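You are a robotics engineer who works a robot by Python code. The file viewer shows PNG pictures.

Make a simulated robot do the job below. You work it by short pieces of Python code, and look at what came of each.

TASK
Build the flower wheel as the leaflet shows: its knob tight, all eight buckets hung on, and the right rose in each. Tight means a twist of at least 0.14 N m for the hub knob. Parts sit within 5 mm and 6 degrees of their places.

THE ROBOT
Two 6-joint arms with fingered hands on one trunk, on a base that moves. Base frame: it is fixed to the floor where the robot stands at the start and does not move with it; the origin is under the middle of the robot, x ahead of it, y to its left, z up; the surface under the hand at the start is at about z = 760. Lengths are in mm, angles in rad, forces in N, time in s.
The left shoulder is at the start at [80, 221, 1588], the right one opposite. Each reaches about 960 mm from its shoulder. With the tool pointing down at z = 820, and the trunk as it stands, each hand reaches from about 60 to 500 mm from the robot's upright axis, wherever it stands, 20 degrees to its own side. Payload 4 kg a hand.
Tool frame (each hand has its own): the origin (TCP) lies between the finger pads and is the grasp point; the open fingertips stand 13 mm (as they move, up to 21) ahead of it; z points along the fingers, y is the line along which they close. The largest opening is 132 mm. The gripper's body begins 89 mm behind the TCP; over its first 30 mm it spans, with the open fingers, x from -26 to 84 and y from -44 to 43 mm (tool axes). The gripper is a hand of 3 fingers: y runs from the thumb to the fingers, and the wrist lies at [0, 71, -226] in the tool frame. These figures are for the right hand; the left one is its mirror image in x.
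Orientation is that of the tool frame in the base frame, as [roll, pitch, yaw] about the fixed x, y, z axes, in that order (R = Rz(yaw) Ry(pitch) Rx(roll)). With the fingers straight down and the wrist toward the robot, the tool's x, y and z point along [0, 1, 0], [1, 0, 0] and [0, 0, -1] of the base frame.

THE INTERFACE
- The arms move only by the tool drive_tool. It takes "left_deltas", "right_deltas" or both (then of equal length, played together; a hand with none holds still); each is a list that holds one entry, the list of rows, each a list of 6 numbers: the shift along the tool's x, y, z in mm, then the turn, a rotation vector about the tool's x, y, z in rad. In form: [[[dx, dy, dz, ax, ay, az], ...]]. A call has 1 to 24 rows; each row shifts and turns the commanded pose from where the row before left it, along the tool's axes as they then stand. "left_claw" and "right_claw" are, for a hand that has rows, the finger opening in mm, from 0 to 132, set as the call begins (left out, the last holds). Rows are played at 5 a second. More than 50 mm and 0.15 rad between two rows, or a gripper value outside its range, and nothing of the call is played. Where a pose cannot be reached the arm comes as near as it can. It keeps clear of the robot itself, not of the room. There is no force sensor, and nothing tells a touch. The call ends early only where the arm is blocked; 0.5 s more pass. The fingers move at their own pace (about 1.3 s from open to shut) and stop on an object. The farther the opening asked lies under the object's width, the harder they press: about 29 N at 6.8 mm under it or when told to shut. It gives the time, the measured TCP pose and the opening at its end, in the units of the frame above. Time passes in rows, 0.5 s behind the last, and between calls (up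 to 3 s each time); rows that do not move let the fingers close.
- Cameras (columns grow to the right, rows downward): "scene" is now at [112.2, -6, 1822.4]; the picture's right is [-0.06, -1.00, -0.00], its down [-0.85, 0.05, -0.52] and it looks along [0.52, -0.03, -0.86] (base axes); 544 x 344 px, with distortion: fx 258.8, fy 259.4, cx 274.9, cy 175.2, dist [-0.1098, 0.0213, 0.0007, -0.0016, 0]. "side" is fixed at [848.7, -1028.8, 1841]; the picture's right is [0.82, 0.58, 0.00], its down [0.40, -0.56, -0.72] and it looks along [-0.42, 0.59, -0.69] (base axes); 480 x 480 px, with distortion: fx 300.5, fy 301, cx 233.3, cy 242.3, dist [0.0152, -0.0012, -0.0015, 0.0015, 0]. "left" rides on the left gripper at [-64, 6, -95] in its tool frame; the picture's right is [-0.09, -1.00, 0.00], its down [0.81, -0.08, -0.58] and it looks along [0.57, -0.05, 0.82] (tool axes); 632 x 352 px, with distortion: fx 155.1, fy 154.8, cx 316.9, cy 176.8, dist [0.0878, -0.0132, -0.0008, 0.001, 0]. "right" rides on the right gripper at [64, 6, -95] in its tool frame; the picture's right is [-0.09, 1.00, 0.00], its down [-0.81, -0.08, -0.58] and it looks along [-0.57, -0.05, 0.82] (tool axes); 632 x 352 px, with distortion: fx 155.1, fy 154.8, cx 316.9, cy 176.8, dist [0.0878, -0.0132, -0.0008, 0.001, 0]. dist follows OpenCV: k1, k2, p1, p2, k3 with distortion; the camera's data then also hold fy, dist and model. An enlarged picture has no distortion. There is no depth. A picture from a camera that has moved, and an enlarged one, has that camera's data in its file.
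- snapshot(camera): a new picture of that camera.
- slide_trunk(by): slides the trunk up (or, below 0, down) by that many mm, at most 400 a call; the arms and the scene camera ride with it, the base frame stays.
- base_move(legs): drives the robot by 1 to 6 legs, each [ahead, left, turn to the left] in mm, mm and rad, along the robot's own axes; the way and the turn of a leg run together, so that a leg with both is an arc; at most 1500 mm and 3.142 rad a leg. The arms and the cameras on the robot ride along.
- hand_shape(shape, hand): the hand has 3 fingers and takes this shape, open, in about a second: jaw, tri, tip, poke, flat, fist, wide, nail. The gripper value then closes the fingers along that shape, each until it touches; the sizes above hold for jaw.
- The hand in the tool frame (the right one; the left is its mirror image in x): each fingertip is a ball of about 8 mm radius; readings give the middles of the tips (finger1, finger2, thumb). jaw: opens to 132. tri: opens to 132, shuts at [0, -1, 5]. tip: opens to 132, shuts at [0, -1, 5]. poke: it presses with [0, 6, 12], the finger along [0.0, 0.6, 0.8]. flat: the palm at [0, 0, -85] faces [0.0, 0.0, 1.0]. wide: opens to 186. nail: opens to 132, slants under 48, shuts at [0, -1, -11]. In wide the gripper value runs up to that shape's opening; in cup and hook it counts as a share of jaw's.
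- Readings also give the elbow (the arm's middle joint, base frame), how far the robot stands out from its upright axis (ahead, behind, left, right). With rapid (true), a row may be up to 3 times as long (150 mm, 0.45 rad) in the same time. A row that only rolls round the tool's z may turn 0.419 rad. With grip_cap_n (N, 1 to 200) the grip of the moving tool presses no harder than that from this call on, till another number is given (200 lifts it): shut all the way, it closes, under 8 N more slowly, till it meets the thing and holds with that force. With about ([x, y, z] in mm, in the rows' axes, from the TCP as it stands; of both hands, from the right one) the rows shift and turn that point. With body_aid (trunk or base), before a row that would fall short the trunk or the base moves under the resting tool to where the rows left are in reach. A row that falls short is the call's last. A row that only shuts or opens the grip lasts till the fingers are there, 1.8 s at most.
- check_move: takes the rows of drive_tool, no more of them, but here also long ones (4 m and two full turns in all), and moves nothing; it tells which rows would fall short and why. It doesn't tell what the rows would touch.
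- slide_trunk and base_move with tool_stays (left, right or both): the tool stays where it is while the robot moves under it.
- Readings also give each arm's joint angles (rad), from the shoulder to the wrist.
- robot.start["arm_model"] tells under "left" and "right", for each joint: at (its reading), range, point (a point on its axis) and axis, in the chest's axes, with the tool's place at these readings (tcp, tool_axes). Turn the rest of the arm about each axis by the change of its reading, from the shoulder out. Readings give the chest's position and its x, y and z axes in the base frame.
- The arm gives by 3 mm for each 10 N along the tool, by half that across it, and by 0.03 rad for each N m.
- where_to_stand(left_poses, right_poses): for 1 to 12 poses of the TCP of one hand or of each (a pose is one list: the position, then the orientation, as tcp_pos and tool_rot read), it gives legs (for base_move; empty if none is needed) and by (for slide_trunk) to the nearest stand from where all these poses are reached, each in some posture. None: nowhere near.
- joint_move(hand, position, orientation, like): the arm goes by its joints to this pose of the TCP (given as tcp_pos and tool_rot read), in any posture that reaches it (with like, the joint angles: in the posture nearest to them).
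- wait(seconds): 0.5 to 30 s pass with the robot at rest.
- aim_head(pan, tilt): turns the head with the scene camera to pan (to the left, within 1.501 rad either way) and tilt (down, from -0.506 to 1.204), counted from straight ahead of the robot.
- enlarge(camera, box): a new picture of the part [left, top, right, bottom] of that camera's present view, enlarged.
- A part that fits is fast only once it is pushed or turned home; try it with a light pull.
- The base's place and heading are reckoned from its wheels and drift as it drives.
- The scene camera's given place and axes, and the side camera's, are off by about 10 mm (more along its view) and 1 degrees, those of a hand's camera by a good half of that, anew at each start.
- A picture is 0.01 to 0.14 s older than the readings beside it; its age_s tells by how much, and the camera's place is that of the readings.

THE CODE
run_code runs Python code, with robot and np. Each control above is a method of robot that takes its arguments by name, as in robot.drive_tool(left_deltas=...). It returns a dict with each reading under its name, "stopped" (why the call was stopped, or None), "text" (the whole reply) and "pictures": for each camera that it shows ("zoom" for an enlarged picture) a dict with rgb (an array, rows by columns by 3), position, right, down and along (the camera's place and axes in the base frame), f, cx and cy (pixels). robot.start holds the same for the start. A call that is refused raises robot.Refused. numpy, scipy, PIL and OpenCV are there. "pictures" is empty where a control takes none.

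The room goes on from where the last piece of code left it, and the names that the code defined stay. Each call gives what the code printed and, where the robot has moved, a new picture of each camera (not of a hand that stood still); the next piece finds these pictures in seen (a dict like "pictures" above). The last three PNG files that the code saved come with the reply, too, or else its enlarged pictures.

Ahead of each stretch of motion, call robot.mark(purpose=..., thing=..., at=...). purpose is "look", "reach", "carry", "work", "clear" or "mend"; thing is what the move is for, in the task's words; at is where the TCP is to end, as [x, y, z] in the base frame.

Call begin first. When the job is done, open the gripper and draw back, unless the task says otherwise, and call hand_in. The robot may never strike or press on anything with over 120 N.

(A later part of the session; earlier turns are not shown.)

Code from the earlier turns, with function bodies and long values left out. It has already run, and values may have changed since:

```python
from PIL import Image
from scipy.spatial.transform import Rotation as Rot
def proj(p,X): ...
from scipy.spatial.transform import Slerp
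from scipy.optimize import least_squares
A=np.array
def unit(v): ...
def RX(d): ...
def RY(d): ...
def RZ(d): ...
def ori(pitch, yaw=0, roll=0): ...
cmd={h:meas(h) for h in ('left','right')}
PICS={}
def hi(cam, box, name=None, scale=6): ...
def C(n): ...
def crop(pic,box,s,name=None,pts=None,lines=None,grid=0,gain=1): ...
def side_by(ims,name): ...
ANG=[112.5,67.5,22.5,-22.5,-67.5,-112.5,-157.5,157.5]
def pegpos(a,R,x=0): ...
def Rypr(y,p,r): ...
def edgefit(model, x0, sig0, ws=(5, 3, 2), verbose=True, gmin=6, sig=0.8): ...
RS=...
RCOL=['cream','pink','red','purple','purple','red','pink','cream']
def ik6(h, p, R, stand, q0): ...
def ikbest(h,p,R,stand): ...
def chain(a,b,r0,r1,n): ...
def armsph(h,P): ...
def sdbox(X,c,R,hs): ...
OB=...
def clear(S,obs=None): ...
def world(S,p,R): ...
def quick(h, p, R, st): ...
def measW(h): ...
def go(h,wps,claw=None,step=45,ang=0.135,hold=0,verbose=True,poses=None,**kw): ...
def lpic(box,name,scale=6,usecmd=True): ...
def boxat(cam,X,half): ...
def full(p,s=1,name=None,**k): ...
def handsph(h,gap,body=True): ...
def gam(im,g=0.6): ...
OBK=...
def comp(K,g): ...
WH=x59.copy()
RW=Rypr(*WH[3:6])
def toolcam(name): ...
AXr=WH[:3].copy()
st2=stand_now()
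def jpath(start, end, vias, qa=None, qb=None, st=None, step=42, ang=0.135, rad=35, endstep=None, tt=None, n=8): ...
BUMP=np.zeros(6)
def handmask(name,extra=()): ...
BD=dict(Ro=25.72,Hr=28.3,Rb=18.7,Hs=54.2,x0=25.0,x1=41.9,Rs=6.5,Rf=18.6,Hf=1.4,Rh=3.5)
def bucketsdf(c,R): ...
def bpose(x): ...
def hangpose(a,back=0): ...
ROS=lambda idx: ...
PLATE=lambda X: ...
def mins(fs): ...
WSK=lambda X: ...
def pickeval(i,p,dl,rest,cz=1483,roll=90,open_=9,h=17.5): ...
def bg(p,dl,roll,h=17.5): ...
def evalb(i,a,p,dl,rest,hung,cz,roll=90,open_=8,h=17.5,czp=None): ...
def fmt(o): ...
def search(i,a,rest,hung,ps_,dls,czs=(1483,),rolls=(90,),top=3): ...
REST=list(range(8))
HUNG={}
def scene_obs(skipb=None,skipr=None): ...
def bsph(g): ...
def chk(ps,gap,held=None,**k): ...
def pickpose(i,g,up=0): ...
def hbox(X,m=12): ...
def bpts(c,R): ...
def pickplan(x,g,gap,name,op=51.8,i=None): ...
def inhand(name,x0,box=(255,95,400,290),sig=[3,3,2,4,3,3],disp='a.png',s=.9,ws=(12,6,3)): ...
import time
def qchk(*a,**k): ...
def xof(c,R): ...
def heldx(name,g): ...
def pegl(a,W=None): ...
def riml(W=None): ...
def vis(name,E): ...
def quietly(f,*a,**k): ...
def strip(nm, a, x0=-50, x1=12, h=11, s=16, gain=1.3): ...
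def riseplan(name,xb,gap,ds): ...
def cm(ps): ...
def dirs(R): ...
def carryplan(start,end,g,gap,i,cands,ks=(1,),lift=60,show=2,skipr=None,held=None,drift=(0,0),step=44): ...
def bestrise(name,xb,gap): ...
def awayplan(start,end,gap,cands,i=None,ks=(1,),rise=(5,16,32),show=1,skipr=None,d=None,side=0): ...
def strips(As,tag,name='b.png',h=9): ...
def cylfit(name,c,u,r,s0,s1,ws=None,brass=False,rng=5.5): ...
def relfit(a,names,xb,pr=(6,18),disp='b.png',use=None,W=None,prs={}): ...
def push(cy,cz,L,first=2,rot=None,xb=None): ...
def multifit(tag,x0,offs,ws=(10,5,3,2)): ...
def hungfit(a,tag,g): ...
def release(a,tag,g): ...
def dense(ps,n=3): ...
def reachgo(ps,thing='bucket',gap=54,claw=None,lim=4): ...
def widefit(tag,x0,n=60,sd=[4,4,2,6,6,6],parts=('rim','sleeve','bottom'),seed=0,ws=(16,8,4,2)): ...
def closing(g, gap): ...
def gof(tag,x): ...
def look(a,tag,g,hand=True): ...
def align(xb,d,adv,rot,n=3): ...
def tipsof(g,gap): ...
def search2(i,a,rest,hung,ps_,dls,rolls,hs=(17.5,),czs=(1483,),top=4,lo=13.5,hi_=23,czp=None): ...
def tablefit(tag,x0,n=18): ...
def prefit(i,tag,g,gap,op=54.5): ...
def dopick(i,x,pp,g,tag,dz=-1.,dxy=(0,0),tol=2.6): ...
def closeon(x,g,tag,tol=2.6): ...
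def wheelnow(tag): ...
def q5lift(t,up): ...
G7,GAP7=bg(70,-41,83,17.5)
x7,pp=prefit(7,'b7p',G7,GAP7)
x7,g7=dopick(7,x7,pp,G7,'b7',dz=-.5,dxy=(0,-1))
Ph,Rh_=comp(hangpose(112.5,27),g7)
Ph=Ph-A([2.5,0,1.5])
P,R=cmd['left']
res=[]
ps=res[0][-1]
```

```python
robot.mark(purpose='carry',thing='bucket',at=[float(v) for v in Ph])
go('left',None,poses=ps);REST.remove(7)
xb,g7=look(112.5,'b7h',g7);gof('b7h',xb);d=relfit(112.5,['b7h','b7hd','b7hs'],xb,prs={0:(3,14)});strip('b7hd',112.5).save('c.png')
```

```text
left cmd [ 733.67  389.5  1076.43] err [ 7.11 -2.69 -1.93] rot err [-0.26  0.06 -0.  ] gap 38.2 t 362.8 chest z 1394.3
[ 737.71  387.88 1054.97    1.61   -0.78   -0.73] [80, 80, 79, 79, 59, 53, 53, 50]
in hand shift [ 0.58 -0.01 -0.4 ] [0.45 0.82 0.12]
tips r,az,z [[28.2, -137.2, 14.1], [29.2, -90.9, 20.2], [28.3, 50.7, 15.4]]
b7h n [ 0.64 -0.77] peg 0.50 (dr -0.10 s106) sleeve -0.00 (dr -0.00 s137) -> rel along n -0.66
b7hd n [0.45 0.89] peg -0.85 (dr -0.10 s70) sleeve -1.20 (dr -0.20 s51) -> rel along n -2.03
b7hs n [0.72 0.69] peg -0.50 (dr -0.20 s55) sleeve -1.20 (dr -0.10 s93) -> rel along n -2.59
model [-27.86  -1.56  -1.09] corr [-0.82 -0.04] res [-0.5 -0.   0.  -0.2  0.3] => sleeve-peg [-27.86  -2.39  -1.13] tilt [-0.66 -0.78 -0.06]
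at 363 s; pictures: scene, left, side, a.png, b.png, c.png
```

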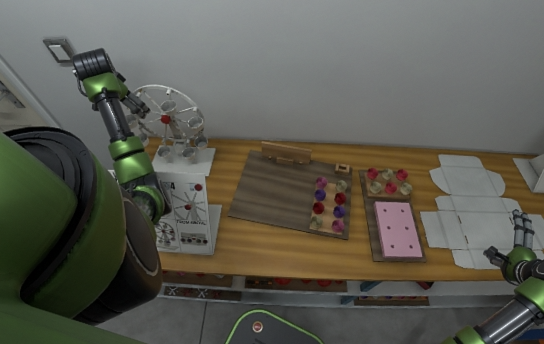

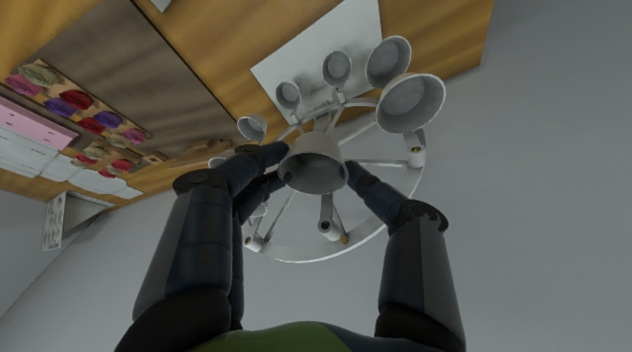

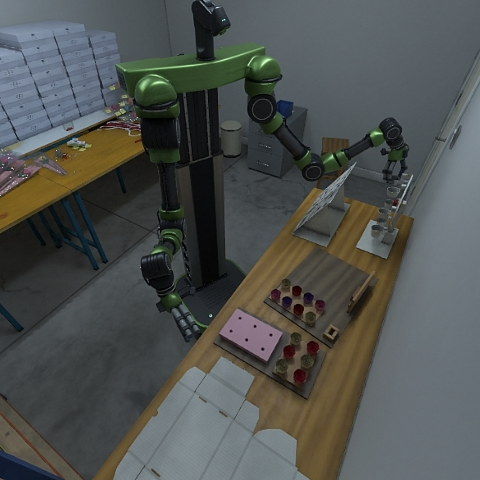

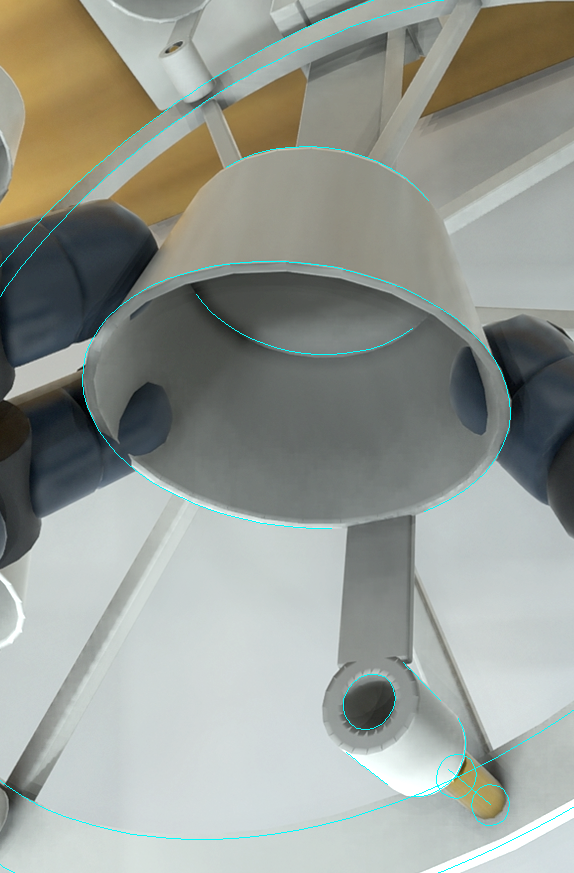

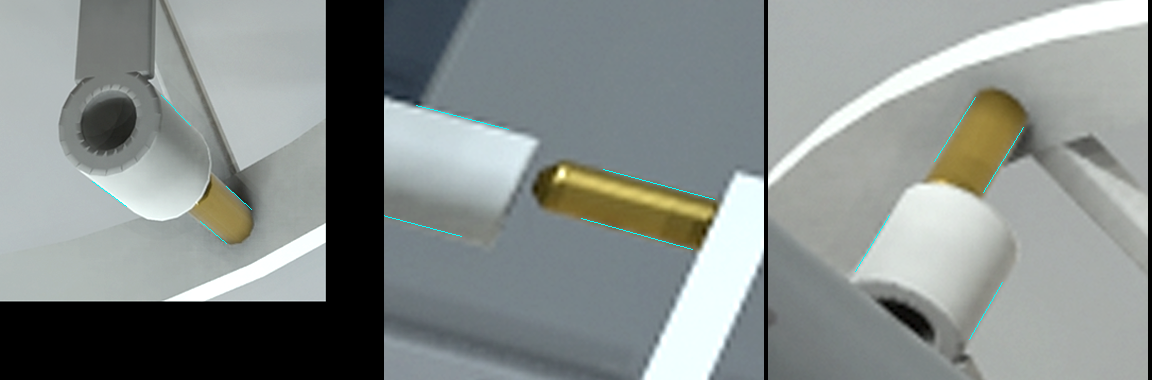

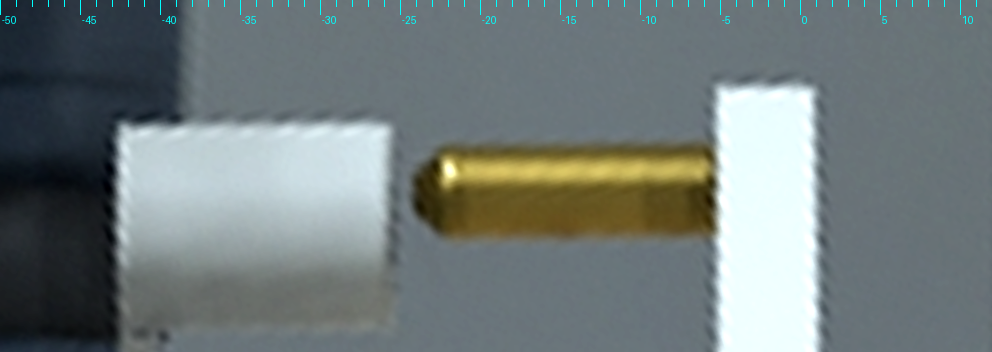

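```python
P,R=cmd['left'];c_,Rb=bpose(xb);S=c_+Rb@[33,0,BD['Hs']]-(measW('left')[0]-P);ps=[]
for t,a in((0,0),(4,0),(10,0),(17,-1),(23.5,-2.2)):
    Q=Rot.from_rotvec(RW@np.radians([0,a,0])).as_matrix();ps.append((S+Q@(P-S)+RW@A([t,1.7,.7]),Q@R))
chk(ps,39);robot.mark(purpose='work',thing='bucket',at=[float(v) for v in ps[-1][0]]);go('left',None,poses=ps)
xb,g7b=look(112.5,'b7j',g7);strip('b7jd',112.5).save('c.png')
```

```text
n 5 e 0.0 ext 566 dq 0.03 q5 -1.53 | wheel 16@4 hung 33@4 | held:  | q [ 0.9  0.7  1.5 -0.  -1.5 -2.6]
left cmd [ 758.48  391.92 1076.04] err [ 6.32 -1.03  0.36] rot err [-0.19 -0.05 -0.1 ] gap 37.5 t 364.4 chest z 1394.3
[ 762.57  391.15 1055.24    1.09   -3.1    -1.62] [85, 83, 83, 83, 81, 78, 55, 51]
in hand shift [-0.5  -0.17  0.26] [1.01 0.02 0.46]
at 364 s; pictures: scene, left, side, a.png, c.png
```

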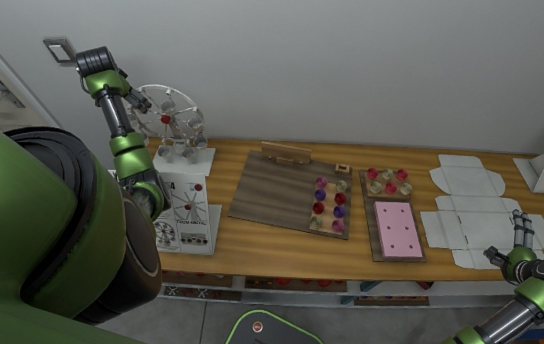

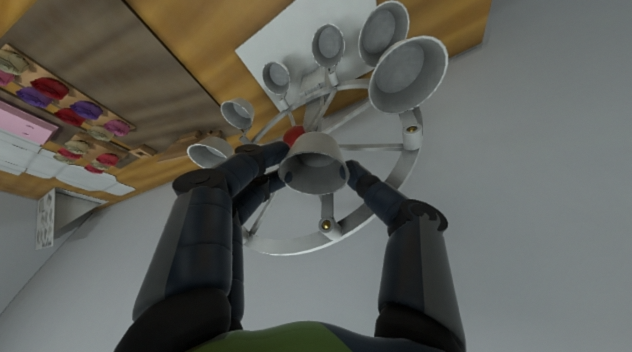

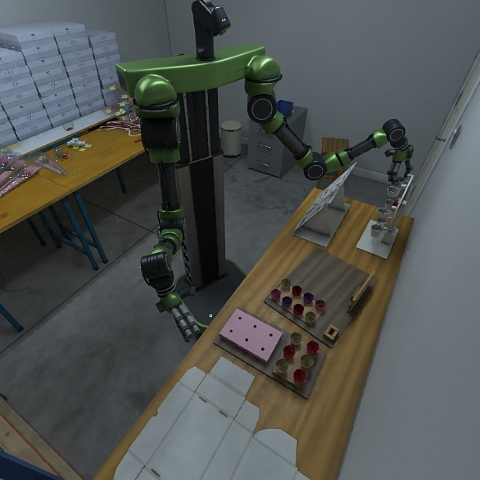

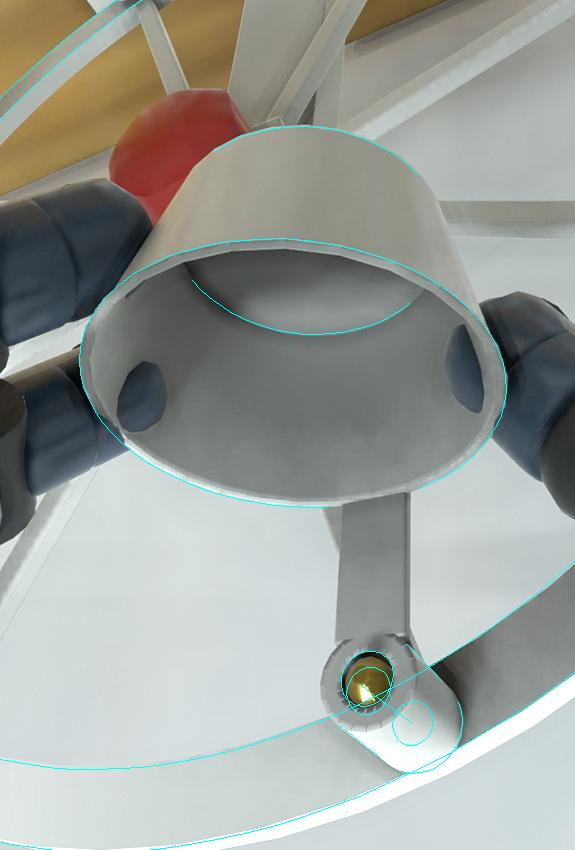

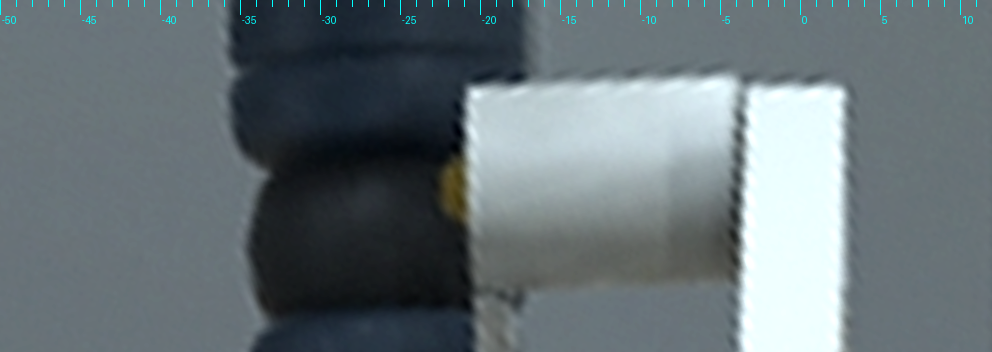

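```python
xb=release(112.5,'b7l',g7b);dd,sd=bestrise('b7l',xb,54)
print(RS,RCOL)
B=A([[*RS[i][:2],z] for i in range(8) for z in(770,805)])
hi('scene',boxat('scene',B,9),'ro_s');hi('side',boxat('side',B,7),'ro_d')
side_by([gam(full(PICS['ro_s'],2,gain=1.4),.8),gam(full(PICS['ro_d'],1.6,gain=1.4),.8)],'b.png')
```

```text
left cmd [ 758.48  391.92 1076.04] err [ 6.42 -0.93  0.46] rot err [-0.19 -0.05  0.02] gap 52.9 t 365.5 chest z 1394.3
[ 763.9   391.87 1052.95    1.59   -5.64    0.07] [82, 77, 74, 67, 56, 55, 54, 44, 31, 30, 21, 20]
nominal [ 761.76  390.79 1056.63]
rise dir 3 side 0.5 {'o': 2.2, 'w': 14.2, 'h': 28.5}
[[ 548.7 -224.3]
 [ 541.1 -299.3]
 [ 604.  -230.6]
 [ 596.6 -304.8]
 [ 659.3 -236.6]
 [ 651.9 -310.7]
 [ 714.4 -242.3]
 [ 707.6 -316.3]] ['cream', 'pink', 'red', 'purple', 'purple', 'red', 'pink', 'cream']
at 366 s; pictures: scene, left, side, c.png, a.png, b.png
```

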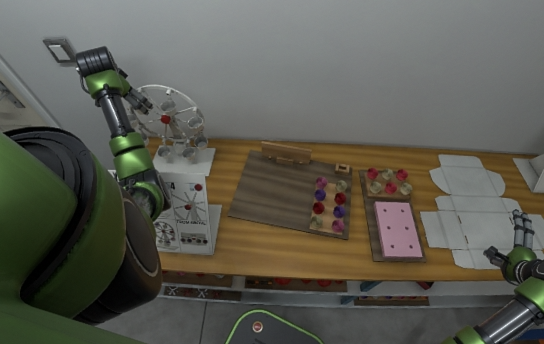

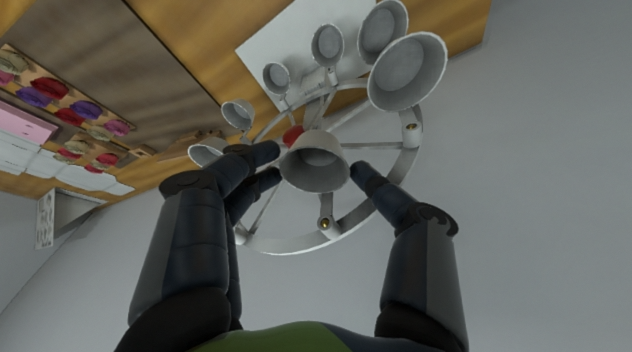

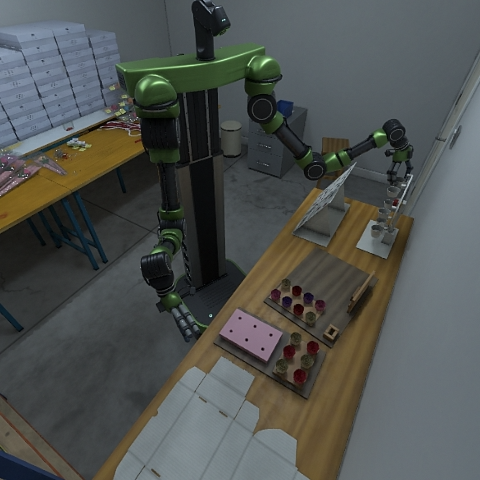

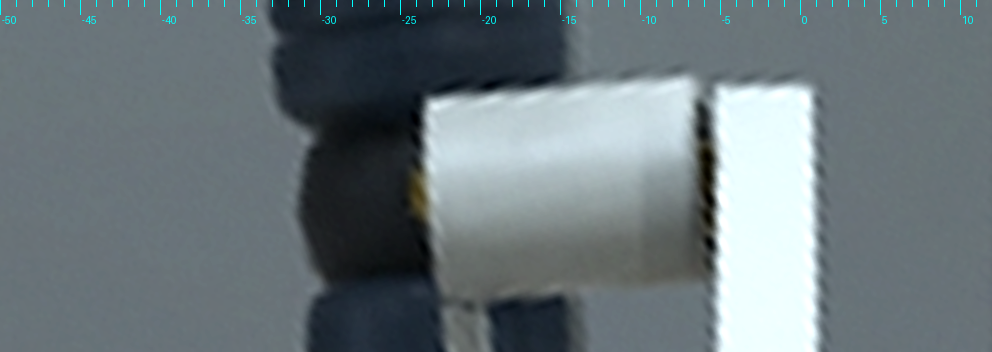

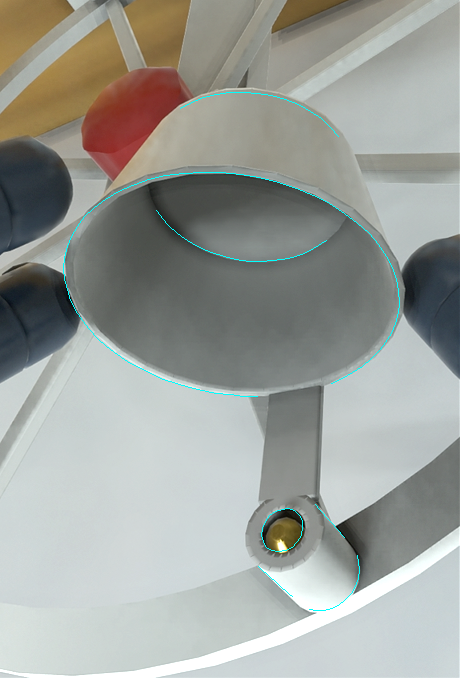

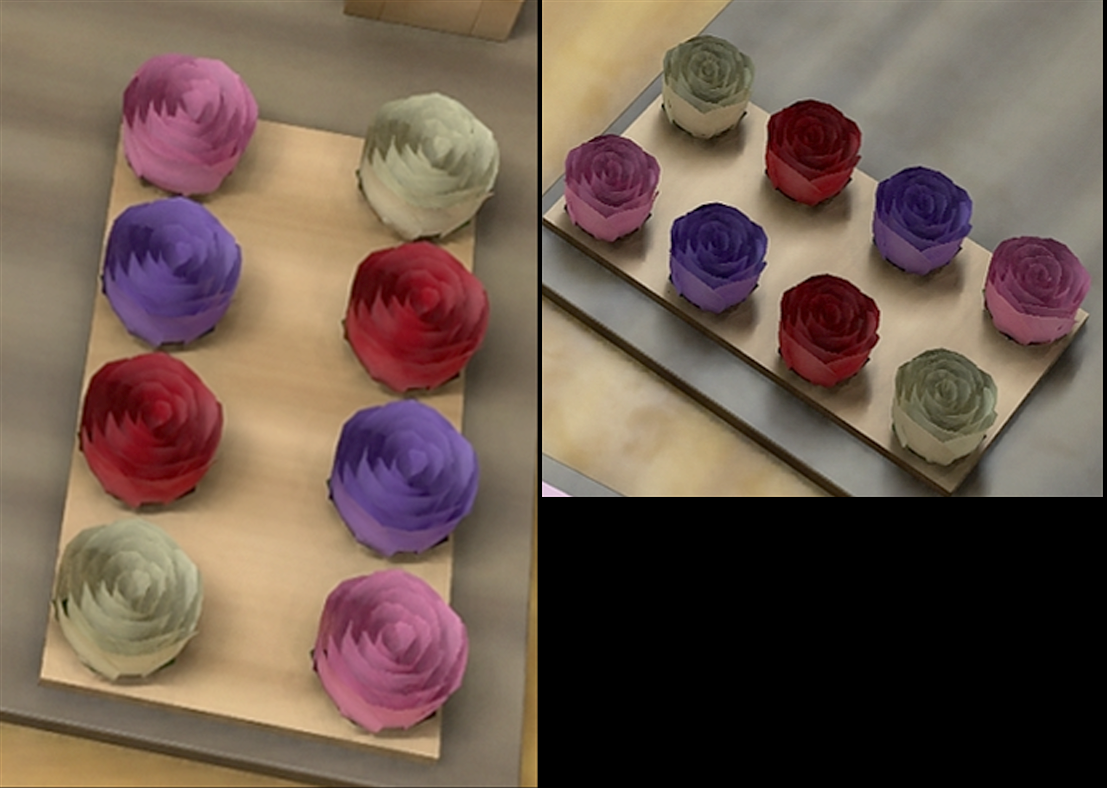

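```python
def circ(c,r,z,n=40): 
    t=np.linspace(0,2*np.pi,n);return np.c_[c[0]+r*np.cos(t),c[1]+r*np.sin(t),np.full(n,z)]
Ls=lambda i:[circ(RS[i],20,803),circ(RS[i],16,776),A([[*RS[i],773.4],[*RS[i],810]])]
gam(crop(PICS['b3g'],(0,600,520,1050),2.4,gain=1.5,lines=[l for i in(2,4) for l in Ls(i)]),.7).save('a.png')
side_by([gam(full(PICS['ro_s'],2,gain=1.4,lines=[l for i in range(8) for l in Ls(i)]),.8),gam(full(PICS['ro_d'],2.4,gain=1.4,lines=[l for i in range(8) for l in Ls(i)]),.8)],'b.png')
```

```text
at 366 s; pictures: a.png, b.png
```

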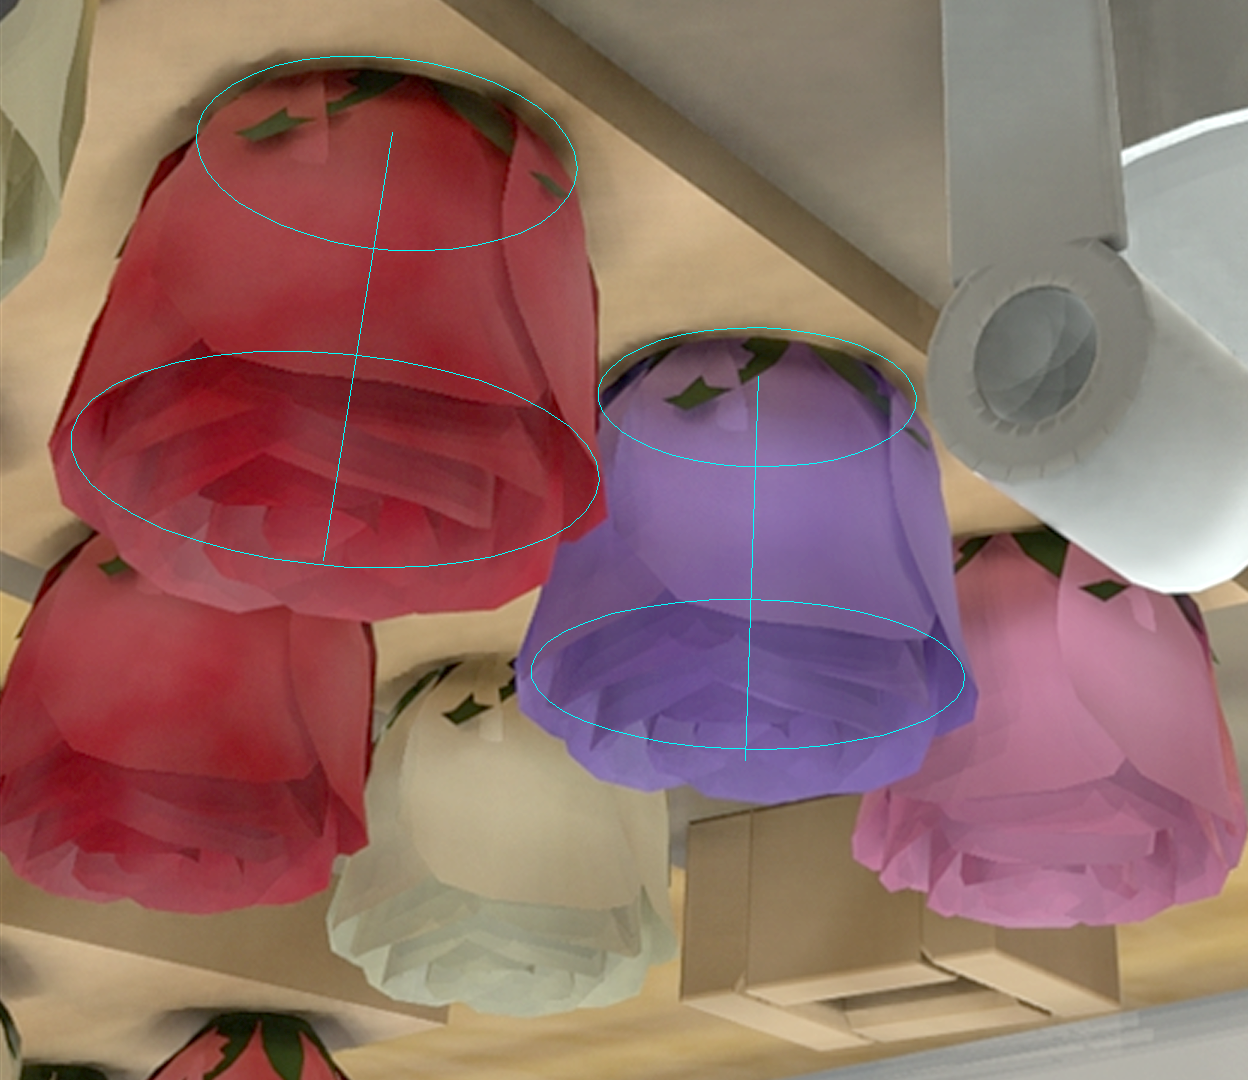

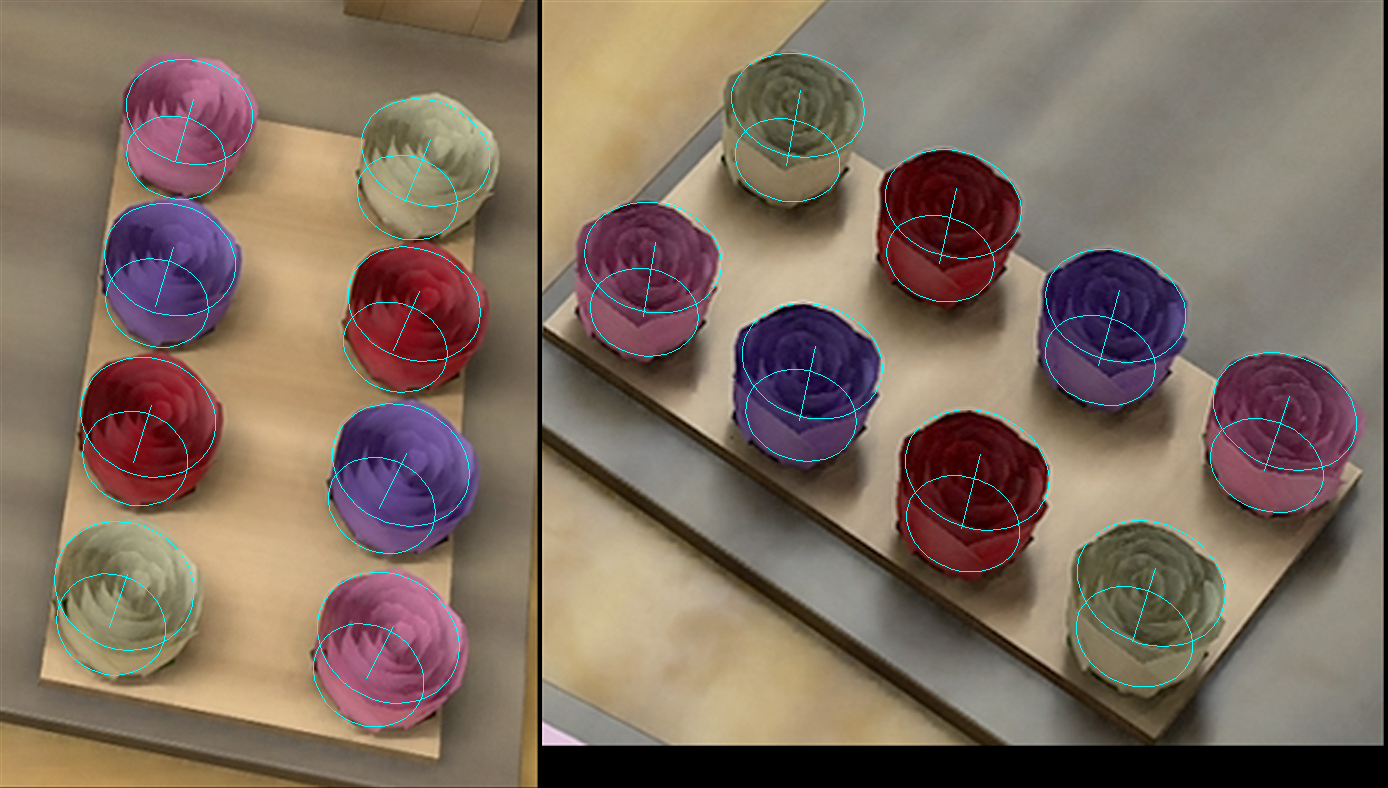

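```python
_hs0=handsph
def handsph(h,gap,body=True):
    S=_hs0(h,gap,False)
    if not body: return S
    sx=1 if h=='right' else -1
    return np.vstack([S,A([[0,-18,-120,29],[0,18,-120,29],[0,0,-125,31],[0,0,-145,36],[0,-20,-105,28],[0,18,-105,28],[sx*68,6,-104,19],[sx*48,6,-110,12]]+chain([0,10,-155],[0,50,-200],36,38,4),float)])
RS=RS+[0,-.6];ZB=773.4;RR=19.5
ROS=lambda idx:(lambda X:np.min([np.maximum(np.hypot(X[:,0]-RS[i][0],X[:,1]-RS[i][1])-21.5,X[:,2]-809) for i in idx],0) if len(idx) else np.full(len(X),999.))
def rg(p,roll=90,top=28.,r=None):
    # tool pose in the rose's frame (tool yaw 0); the highest tip at height top
    r=r or RR;R=ori(p,0,roll);tips=lambda g:A([[-12,g/2+8.3,5],[12,g/2+8.3,5],[0,-g/2-8.8,4]])@R.T
    v=least_squares(lambda v:np.hypot(*(tips(v[2])[:,:2]+v[:2]).T)-r-7.8,[0,0,36]).x;T=tips(v[2]);z=top-T[:,2].max()
    return (A([v[0],v[1],z]),R),v[2],T[:,2]+z
def rpick(i,g,psi): return comp((A([*RS[i],ZB]),RZ(psi)),g)
def cupnow(a):
    R=Rypr(WH[3],-5.2,0);return AXr+RW@pegpos(a,130,-5.5)-[0,0,1]-R@[BD['x1'],0,BD['Hs']],R
def rplace(a,g,zs,dl,tau=-5.,gapz=2.5,cup=None):
    c,Rc=cup or cupnow(a);R=RZ(WH[3]+dl)@RY(0);Q=Rot.from_rotvec(np.radians(tau)*(RZ(WH[3]+dl*(tau<-5.3))@[0,1,0])).as_matrix();R=Q@R
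    top=c+Rc@[0,0,28.3];H=world(handsph('left',38,False),*comp((np.zeros(3),R),g));low=((H[:,:3]@Rc[:,2])-H[:,3]).min()
    o=top+Rc[:,2]*(gapz-low);o=o-(R[:,2]-Rc[:,2])*8
    return comp((o,R),g),low-gapz
for a in ANG: HUNG[a]=cupnow(a)
def evalplace(a,p,roll,dl,tau,cz,top=28.,op=9,filled=()):
    g,gap,zs=rg(p,roll,top);(P,R),depth=rplace(a,g,zs,dl,tau);st=(st2[0],st2[1],cz,st2[3]);H=handsph('left',gap+op);o={'depth':depth}
    oth=mins([bucketsdf(*HUNG[b]) for b in ANG if b!=a]);c,Rc=HUNG[a]
    f=unit(A([R[0,2],R[1,2],0]));o['q5']=0
    for k,d in enumerate((np.zeros(3),A([0,0,depth+4])-3*f)):
        if quick('left',P+d,R,st)[0]>712: return None
        q,e,Pj=ikbest('left',P+d,R,st)
        if e>.3: return None
        S=np.vstack([armsph('left',Pj),world(H,P+d,R)])
        for kk,v in clear(S,{'lf':OB['leaflet'],'wh':WSK,'oth':oth,'strap':lambda X:sdbox((X-c)@Rc,A([33,0,47.]),np.eye(3),A([9,6.5,14]))}).items(): o[kk]=min(v,o.get(kk,999))
        o['q5']=min(o['q5'],q[4]);o['q']=q
    o['score']=min(o['lf']/15,o['wh']/7,o['oth']/7,o['strap']/6,(2+o['q5'])/.08,(3-abs(o['q'][5]))/.1);return o
t0=time.time()
for a,cz in((22.5,1394),(67.5,1394),(112.5,1394),(157.5,1394),(-22.5,1483),(-157.5,1483),(-67.5,1483),(-112.5,1483)):
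    for p,tau in((80,-5),(72,-5),(65,-5),(60,-5),(60,-10),(55,-10)):
        r=[(evalplace(a,p,88,dl,tau,cz),dl) for dl in(-30,-15,0,15,30)];r=[t for t in r if t[0]]
        if r:
            o,dl=max(r,key=lambda t:t[0]['score']);print(a,p,tau,dl,'s %.2f'%o['score'],'lf %.0f wh %.0f oth %.0f strap %.0f depth %.0f q5 %.2f'%(o['lf'],o['wh'],o['oth'],o['strap'],o['depth'],o['q5']))
            if o['score']>1.5: break
print(time.time()-t0)
```

```text
22.5 80 -5 15 s -0.03 lf 48 wh 16 oth -0 strap 10 depth 13 q5 -1.95
22.5 72 -5 15 s 0.82 lf 43 wh 17 oth 6 strap 10 depth 10 q5 -1.87
22.5 65 -5 15 s 1.58 lf 47 wh 16 oth 11 strap 11 depth 7 q5 -1.78
67.5 80 -5 -15 s 3.20 lf 76 wh 28 oth 34 strap 21 depth 13 q5 -1.74
112.5 80 -5 -15 s 3.53 lf 88 wh 27 oth 35 strap 21 depth 13 q5 -1.62
157.5 80 -5 -30 s 0.13 lf 72 wh 22 oth 1 strap 15 depth 13 q5 -1.31
157.5 72 -5 -30 s 1.02 lf 70 wh 22 oth 7 strap 15 depth 10 q5 -1.25
157.5 65 -5 -30 s 1.61 lf 71 wh 22 oth 11 strap 15 depth 7 q5 -1.20
-22.5 80 -5 -15 s -0.68 lf 57 wh 27 oth -5 strap 21 depth 13 q5 -1.26
-22.5 72 -5 -15 s 0.01 lf 59 wh 28 oth 0 strap 21 depth 10 q5 -1.15
-22.5 65 -5 -15 s 0.99 lf 50 wh 28 oth 7 strap 21 depth 7 q5 -1.03
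-22.5 60 -5 -15 s 1.82 lf 39 wh 28 oth 13 strap 21 depth 5 q5 -0.94
-157.5 80 -5 -15 s -0.68 lf 85 wh 27 oth -5 strap 21 depth 13 q5 -0.92
-157.5 72 -5 -15 s 0.01 lf 73 wh 28 oth 0 strap 21 depth 10 q5 -0.83
-157.5 65 -5 -15 s 0.99 lf 66 wh 28 oth 7 strap 21 depth 7 q5 -0.74
-157.5 60 -5 -15 s 1.82 lf 53 wh 28 oth 13 strap 21 depth 5 q5 -0.67
-67.5 80 -5 -30 s 0.13 lf 29 wh 10 oth 1 strap 15 depth 13 q5 -0.85
-67.5 72 -5 -30 s 1.02 lf 18 wh 20 oth 7 strap 15 depth 10 q5 -0.74
-67.5 65 -5 -15 s 0.14 lf 2 wh 28 oth 2 strap 21 depth 7 q5 -0.76
-67.5 60 -5 0 s -0.71 lf -6 wh 23 oth -5 strap 18 depth 5 q5 -0.86
-67.5 60 -10 0 s -1.54 lf -23 wh 24 oth -2 strap 18 depth 4 q5 -0.77
-67.5 55 -10 15 s -1.91 lf -29 wh 18 oth -11 strap 13 depth 2 q5 -0.94
-112.5 80 -5 0 s -1.77 lf 49 wh 22 oth -12 strap 16 depth 13 q5 -0.99
-112.5 72 -5 15 s -0.75 lf 37 wh 16 oth -5 strap 10 depth 10 q5 -1.06
-112.5 65 -5 15 s 1.58 lf 25 wh 16 oth 11 strap 11 depth 7 q5 -0.98
4.521477699279785
at 366 s; pictures: none, as the robot has not moved
```

```python
def evalpick(i,p,psi,cz,roses,roll=88,top=28.,op=10):
    g,gap,zs=rg(p,roll,top);P,R=rpick(i,g,psi);st=(st2[0],st2[1],cz,st2[3]);H=handsph('left',gap+op);o={}
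    ext=quick('left',P,R,st)[0]
    if ext>713: return None
    q,e,Pj=ikbest('left',P,R,st);d=unit(R[:,2]+[0,0,-1.]);q2,e2,_=ik6('left',P-26*d,R,st,q)
    if e>.3 or e2>.3: return None
    S=np.vstack([armsph('left',Pj)]+[world(H,P-u*d,R) for u in(0,13,26)]);o=clear(S,{'ros':ROS([j for j in roses if j!=i]),'holder':OBK['holder'],'rack':OBK['rack'],'blk':lambda X:X[:,2]-ZB})
    o.update(ext=ext,q5=q2[4],q=q);o['score']=min(o['ros']/5,o['holder']/10,o['rack']/10,(2.005+q2[4])/.04,(716-ext)/5);return o
def besti(i,p,cz,roses,roll=88):
    r=[(evalpick(i,p,psi,cz,roses,roll),psi) for psi in range(-90,31,7)];r=[t for t in r if t[0]]
    if not r: return '--'
    o,psi=max(r,key=lambda t:t[0]['score']);return 'psi %d s%.1f (r%.0f e%.0f q5 %.2f)'%(psi,o['score'],o['ros'],o['ext'],o['q5'])
for cz,idx in((1394,(7,6,5,4)),(1483,(4,3,2,1,0))):
    for i in idx: print(cz,i,RCOL[i],' | '.join('%d: %s'%(p,besti(i,p,cz,range(8) if cz<1400 else range(4))) for p in(80,72,65,60)))
```

```text
1394 7 cream 80: psi -34 s0.9 (r4 e711 q5 -1.47) | 72: psi -34 s0.4 (r2 e690 q5 -1.43) | 65: psi -34 s-0.1 (r-0 e675 q5 -1.37) | 60: psi -6 s0.3 (r1 e711 q5 -1.62)
1394 6 pink 80: psi -34 s1.0 (r5 e675 q5 -1.50) | 72: psi -27 s0.9 (r5 e662 q5 -1.51) | 65: psi -20 s0.8 (r4 e657 q5 -1.52) | 60: psi -20 s0.9 (r5 e650 q5 -1.47)
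1394 5 red 80: psi -34 s0.9 (r4 e674 q5 -1.61) | 72: psi 8 s0.7 (r7 e712 q5 -1.89) | 65: psi 8 s1.8 (r9 e707 q5 -1.87) | 60: psi 8 s1.6 (r8 e705 q5 -1.86)
1394 4 purple 80: psi -34 s1.0 (r5 e636 q5 -1.61) | 72: psi -27 s0.9 (r5 e625 q5 -1.60) | 65: psi -20 s0.8 (r4 e621 q5 -1.61) | 60: psi -20 s0.9 (r5 e615 q5 -1.56)
1483 4 purple 80: psi -20 s2.1 (r14 e706 q5 -1.51) | 72: psi -13 s2.5 (r12 e698 q5 -1.53) | 65: psi -6 s1.8 (r9 e700 q5 -1.56) | 60: psi 1 s1.6 (r9 e708 q5 -1.59)
1483 3 purple 80: psi -34 s0.9 (r4 e695 q5 -1.49) | 72: psi -34 s0.4 (r2 e679 q5 -1.43) | 65: psi -6 s0.2 (r1 e709 q5 -1.65) | 60: psi -6 s0.3 (r2 e707 q5 -1.63)
1483 2 red 80: psi -34 s1.0 (r5 e658 q5 -1.49) | 72: psi -27 s0.9 (r5 e650 q5 -1.49) | 65: psi -27 s0.8 (r4 e642 q5 -1.41) | 60: psi -20 s1.0 (r5 e647 q5 -1.46)
1483 1 pink 80: psi -48 s2.3 (r12 e654 q5 -1.45) | 72: psi -55 s1.8 (r9 e632 q5 -1.27) | 65: psi 8 s2.0 (r10 e704 q5 -1.84) | 60: psi 8 s1.9 (r11 e707 q5 -1.83)
1483 0 cream 80: psi -48 s2.5 (r13 e616 q5 -1.41) | 72: psi -48 s2.6 (r13 e603 q5 -1.30) | 65: psi -41 s2.8 (r14 e601 q5 -1.29) | 60: psi -41 s3.0 (r15 e599 q5 -1.22)
at 366 s; pictures: none, as the robot has not moved
```

```python
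from scipy.spatial import ConvexHull
PROF=A([[0,11],[2.5,14.8],[6,17.3],[11,18.7],[21,19.8],[29.5,20.8],[32.5,17.5],[35,11]],float)
RPTS=A([[r*np.cos(a),r*np.sin(a),h] for h,r in PROF for a in np.arange(60)*np.pi/30])
def rsil(name,c,R,n=70):
    uv=proj(C(name),c+RPTS@R.T);v=ConvexHull(uv).vertices;v=np.r_[v,v[0]];L=np.r_[0,np.cumsum(np.linalg.norm(np.diff(uv[v],axis=0),axis=1))];t=np.linspace(0,L[-1],n,endpoint=False)
    return np.stack([np.interp(t,L,RPTS[v][:,k]) for k in range(3)],1)
def rfit(names,x0,sig=[3,3,.3,.01,.01],ws=(16,9,5),n=6,sd=1.5,gmin=1.5):
    pose=lambda x:(A(x[:3]),RX(x[3])@RY(x[4]));res=[];rs=np.random.RandomState(0)
    for k in range(n):
        x1=A(x0,float).copy();x1[:2]+=rs.randn(2)*sd*(k>0)
        for it in range(2):
            S={nm:rsil(nm,*pose(x1)) for nm in names};m=lambda x:[(nm,pose(x)[0]+S[nm]@pose(x)[1].T) for nm in names]
            x,t=quietly(edgefit,m,x1 if it==0 else [*x1[:2],*x0[2:]],sig,ws=ws if it==0 else ws[1:],gmin=gmin,sig=1.5);x1=x
        res.append((float(t.split('med')[1].split()[0]),x,m(x)))
    X=A([r_[1] for r_ in res]);x=np.median(X,0);j=np.argmin(np.linalg.norm(X-x,axis=1));print('rose',res[j][1].round(1),'spread',X.std(0).round(1)[:3],'med',res[j][0]);return res[j][1:]
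Ls=[]
for i in(2,4): x,L=rfit(['b3g'],[*RS[i],ZB,0,0]);Ls+=[e for _,e in L]
gam(crop(PICS['b3g'],(0,600,520,1050),1.6,gain=1.5,lines=Ls),.7).save('a.png')
Ls={'ro_s':[],'ro_d':[]};RS2=RS.copy()
for i in range(8):
    x,L=rfit(['ro_s','ro_d'],[*RS[i],ZB,0,0],ws=(6,4,3),n=3,sd=.7);RS2[i]=x[:2]
    for nm,e in L: Ls[nm].append(e)
print((RS2-RS).round(1).tolist())
side_by([gam(full(PICS['ro_s'],1.6,gain=1.4,lines=Ls['ro_s']),.8),gam(full(PICS['ro_d'],2,gain=1.4,lines=Ls['ro_d']),.8)],'b.png')
```

```text
rose [ 604.1 -231.8  773.3   -0.     0. ] spread [0.8 1.6 0.6] med 1.09
rose [ 657.1 -235.   775.9    0.    -0. ] spread [3.  2.6 2.6] med 1.34
rose [ 547.8 -226.2  773.5   -0.    -0. ] spread [0. 0. 0.] med 0.67
rose [ 540.3 -300.8  773.3   -0.    -0. ] spread [0. 0. 0.] med 0.74
rose [ 604.  -231.8  773.4   -0.    -0. ] spread [0. 0. 0.] med 0.76
rose [ 596.2 -306.6  773.2    0.    -0. ] spread [0. 0. 0.] med 0.72
rose [ 659.7 -237.6  773.6   -0.    -0. ] spread [0. 0. 0.] med 0.74
rose [ 652.1 -312.4  773.3   -0.     0. ] spread [0. 0. 0.] med 0.71
rose [ 715.3 -242.7  773.8   -0.    -0. ] spread [0. 0. 0.] med 0.68
rose [ 708.  -318.6  773.7   -0.    -0. ] spread [0. 0. 0.] med 0.77
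[[-0.9, -1.3], [-0.8, -0.9], [-0.0, -0.6], [-0.4, -1.2], [0.4, -0.4], [0.2, -1.1], [0.9, 0.2], [0.4, -1.7]]
at 366 s; pictures: a.png, b.png
```

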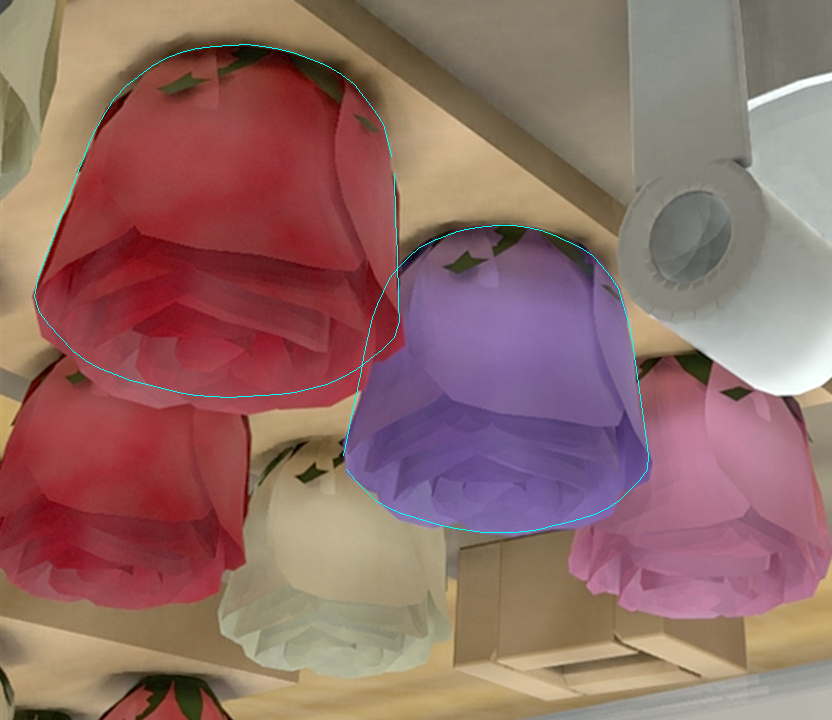

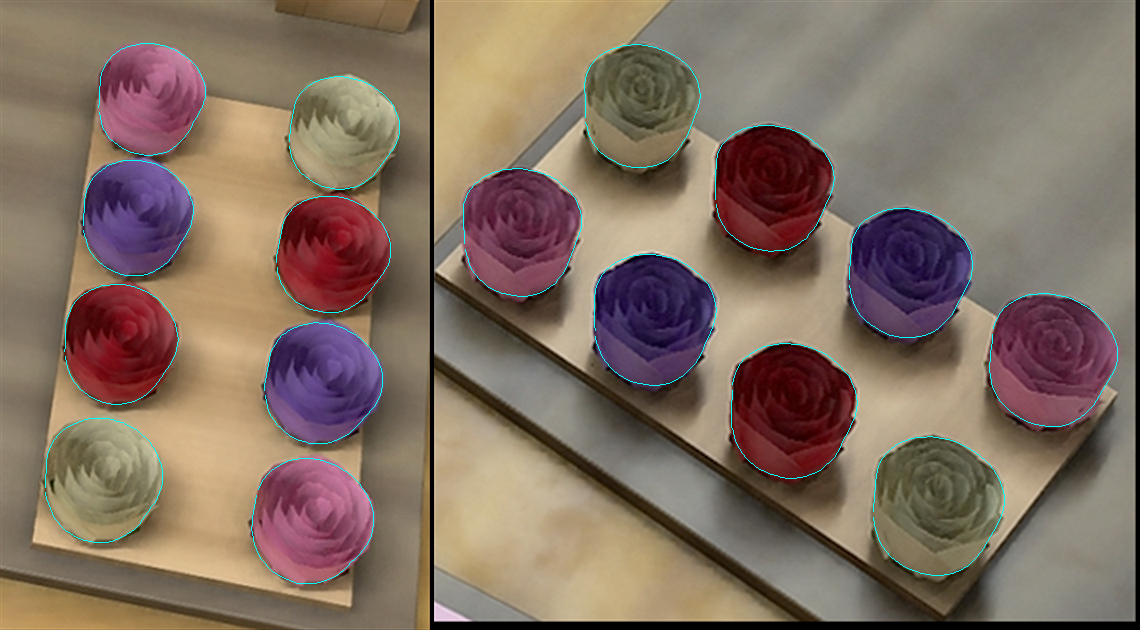

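```python
RS=RS2.copy();PROF=A([[0,11],[2.5,14.8],[6,17.3],[11,18.7],[21,19.8],[30.5,20.9],[33.8,17.8],[36.3,11]],float)
RPTS=A([[r*np.cos(a),r*np.sin(a),h] for h,r in PROF for a in np.arange(60)*np.pi/30])
def rpre(i,g,psi,up=30,eb=(4.2,-1,0.5)):
    P,R=rpick(i,g,psi);return P-up*unit(R[:,2]+[0,0,-1.])-A(eb),R
gR,gapR,zs=rg(80,88,27.);print(gapR,zs);Pp,Rp=rpre(4,gR,-34)
c=[[o,[x1,230,z1],[x2,20,z2],[660,-205,880]] for o in([-25,0,12],[-22,-15,15]) for x1,z1 in((695,1100),(690,1080)) for x2,z2 in((690,990),(685,960))]
ps=awayplan(cmd['left'],(Pp,Rp),53,c,ks=(1,1.4),d=dd,side=sd,show=1)
reachgo(ps,'purple rose',53)
def rosebox(c,m=10): return hbox(c+RPTS[::7],m)
def rosefit(tag,x0,disp='a.png',**k):
    lpic(rosebox(A(x0[:3])),tag);handmask(tag);x,L=rfit([tag],x0,**k)
    if disp: gam(full(PICS[tag],1.2,gain=1.4,lines=[e for _,e in L]),.75).save(disp)
    return x
xr=rosefit('r4p',[*RS[4],ZB+1,0,0]);print(xr[:2]-RS[4],toolcam('r4p')[0]-cmd['left'][0]);strips(ANG,'s8')
```

```text
34.804060472694594 [22.83 27.   25.59]
14 [[-22, -15, 15], [695, 230, 1100], [690, 20, 990], [660, -205, 880]] 1.4 n 20 e 0.0 ext 620 dq 0.14 q5 -1.83 | wheel 17@0 roses 8@19 hung 0@0 | held:  | q [-0.4  0.4  1.3 -0.7 -1.6 -1.4]
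last stretch {'roses': 8}
left cmd [ 653.25 -233.79  832.47] err [ 5.11 -4.99 -0.67] rot err [ 0.08  0.18 -0.13] gap 53.1 t 370.6 chest z 1394.6
rose [ 659.4 -235.   774.4    0.    -0. ] spread [1.  1.4 0.4] med 1.64
[-0.35  2.68] [ 3.66 -3.9  -0.06]
at 371 s; pictures: scene, left, side, a.png, b.png
```

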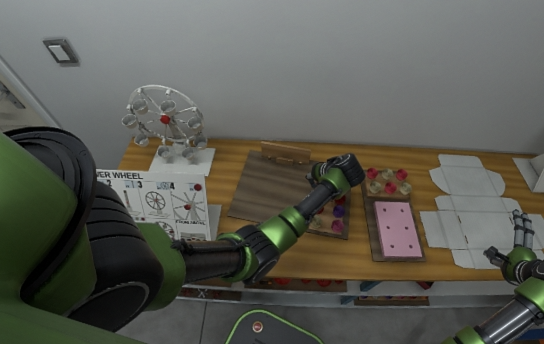

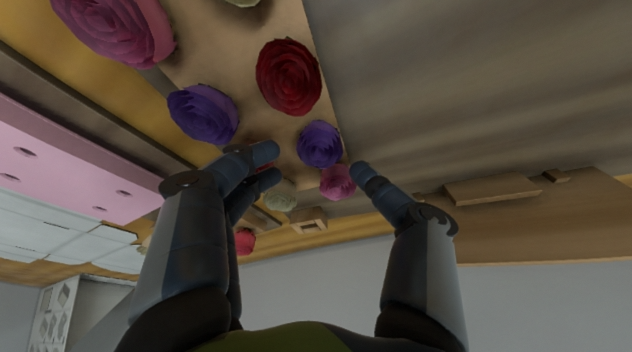

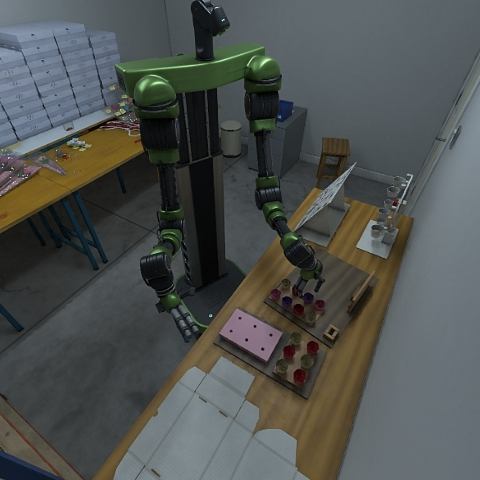

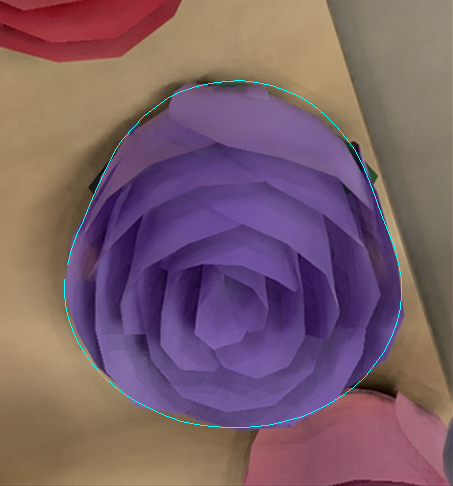

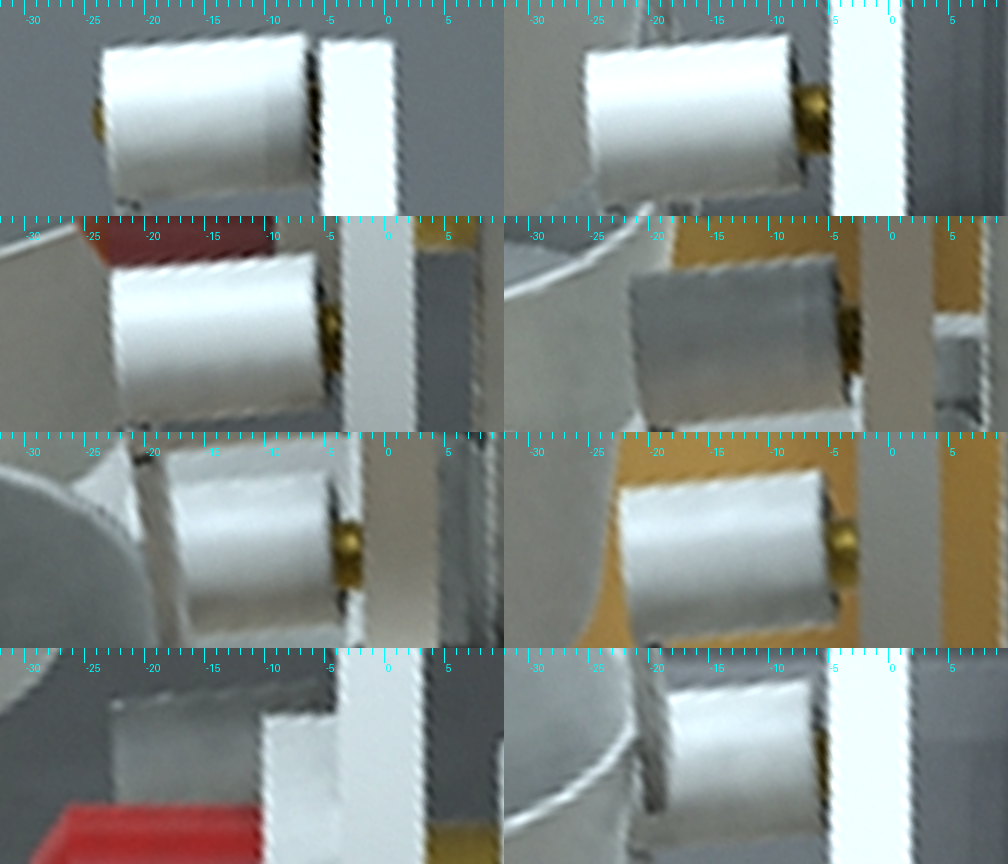

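```python
def rdescend(xr,g,psi,tag,thing,claw=48,o=(0,0,-.5)):
    err=toolcam(tag)[0]-cmd['left'][0];P,R=comp((A(xr[:3]),RZ(psi)),g);d=unit(R[:,2]+[0,0,-1.]);P=P-err+A(o)
    ps=[(P-24*d,R),(P-13*d,R),(P,R)];robot.mark(purpose='reach',thing=thing,at=[float(v) for v in P])
    go('left',None,poses=ps,claw=claw)
    x=rosefit(tag+'g',xr,disp='b.png');Pt,Rt=toolcam(tag+'g');e=RZ(-psi)@(Pt-comp((A(x[:3]),RZ(psi)),g)[0]);print('tool-ideal (fwd,left,up)',e.round(1));return x,e
x,e=rdescend(xr,gR,-34,'r4p','purple rose',o=(0,-.8,-.5))
```

```text
left cmd [ 655.6  -230.48  803.65] err [ 3.69 -2.1  -0.25] rot err [ 0.08  0.18 -0.13] gap 48.0 t 371.8 chest z 1394.6
rose [ 658.5 -235.   775.4    0.    -0. ] spread [1.1 1.  0.7] med 1.53
tool-ideal (fwd,left,up) [-0.2  1.5 -1.4]
at 372 s; pictures: scene, left, side, b.png
```

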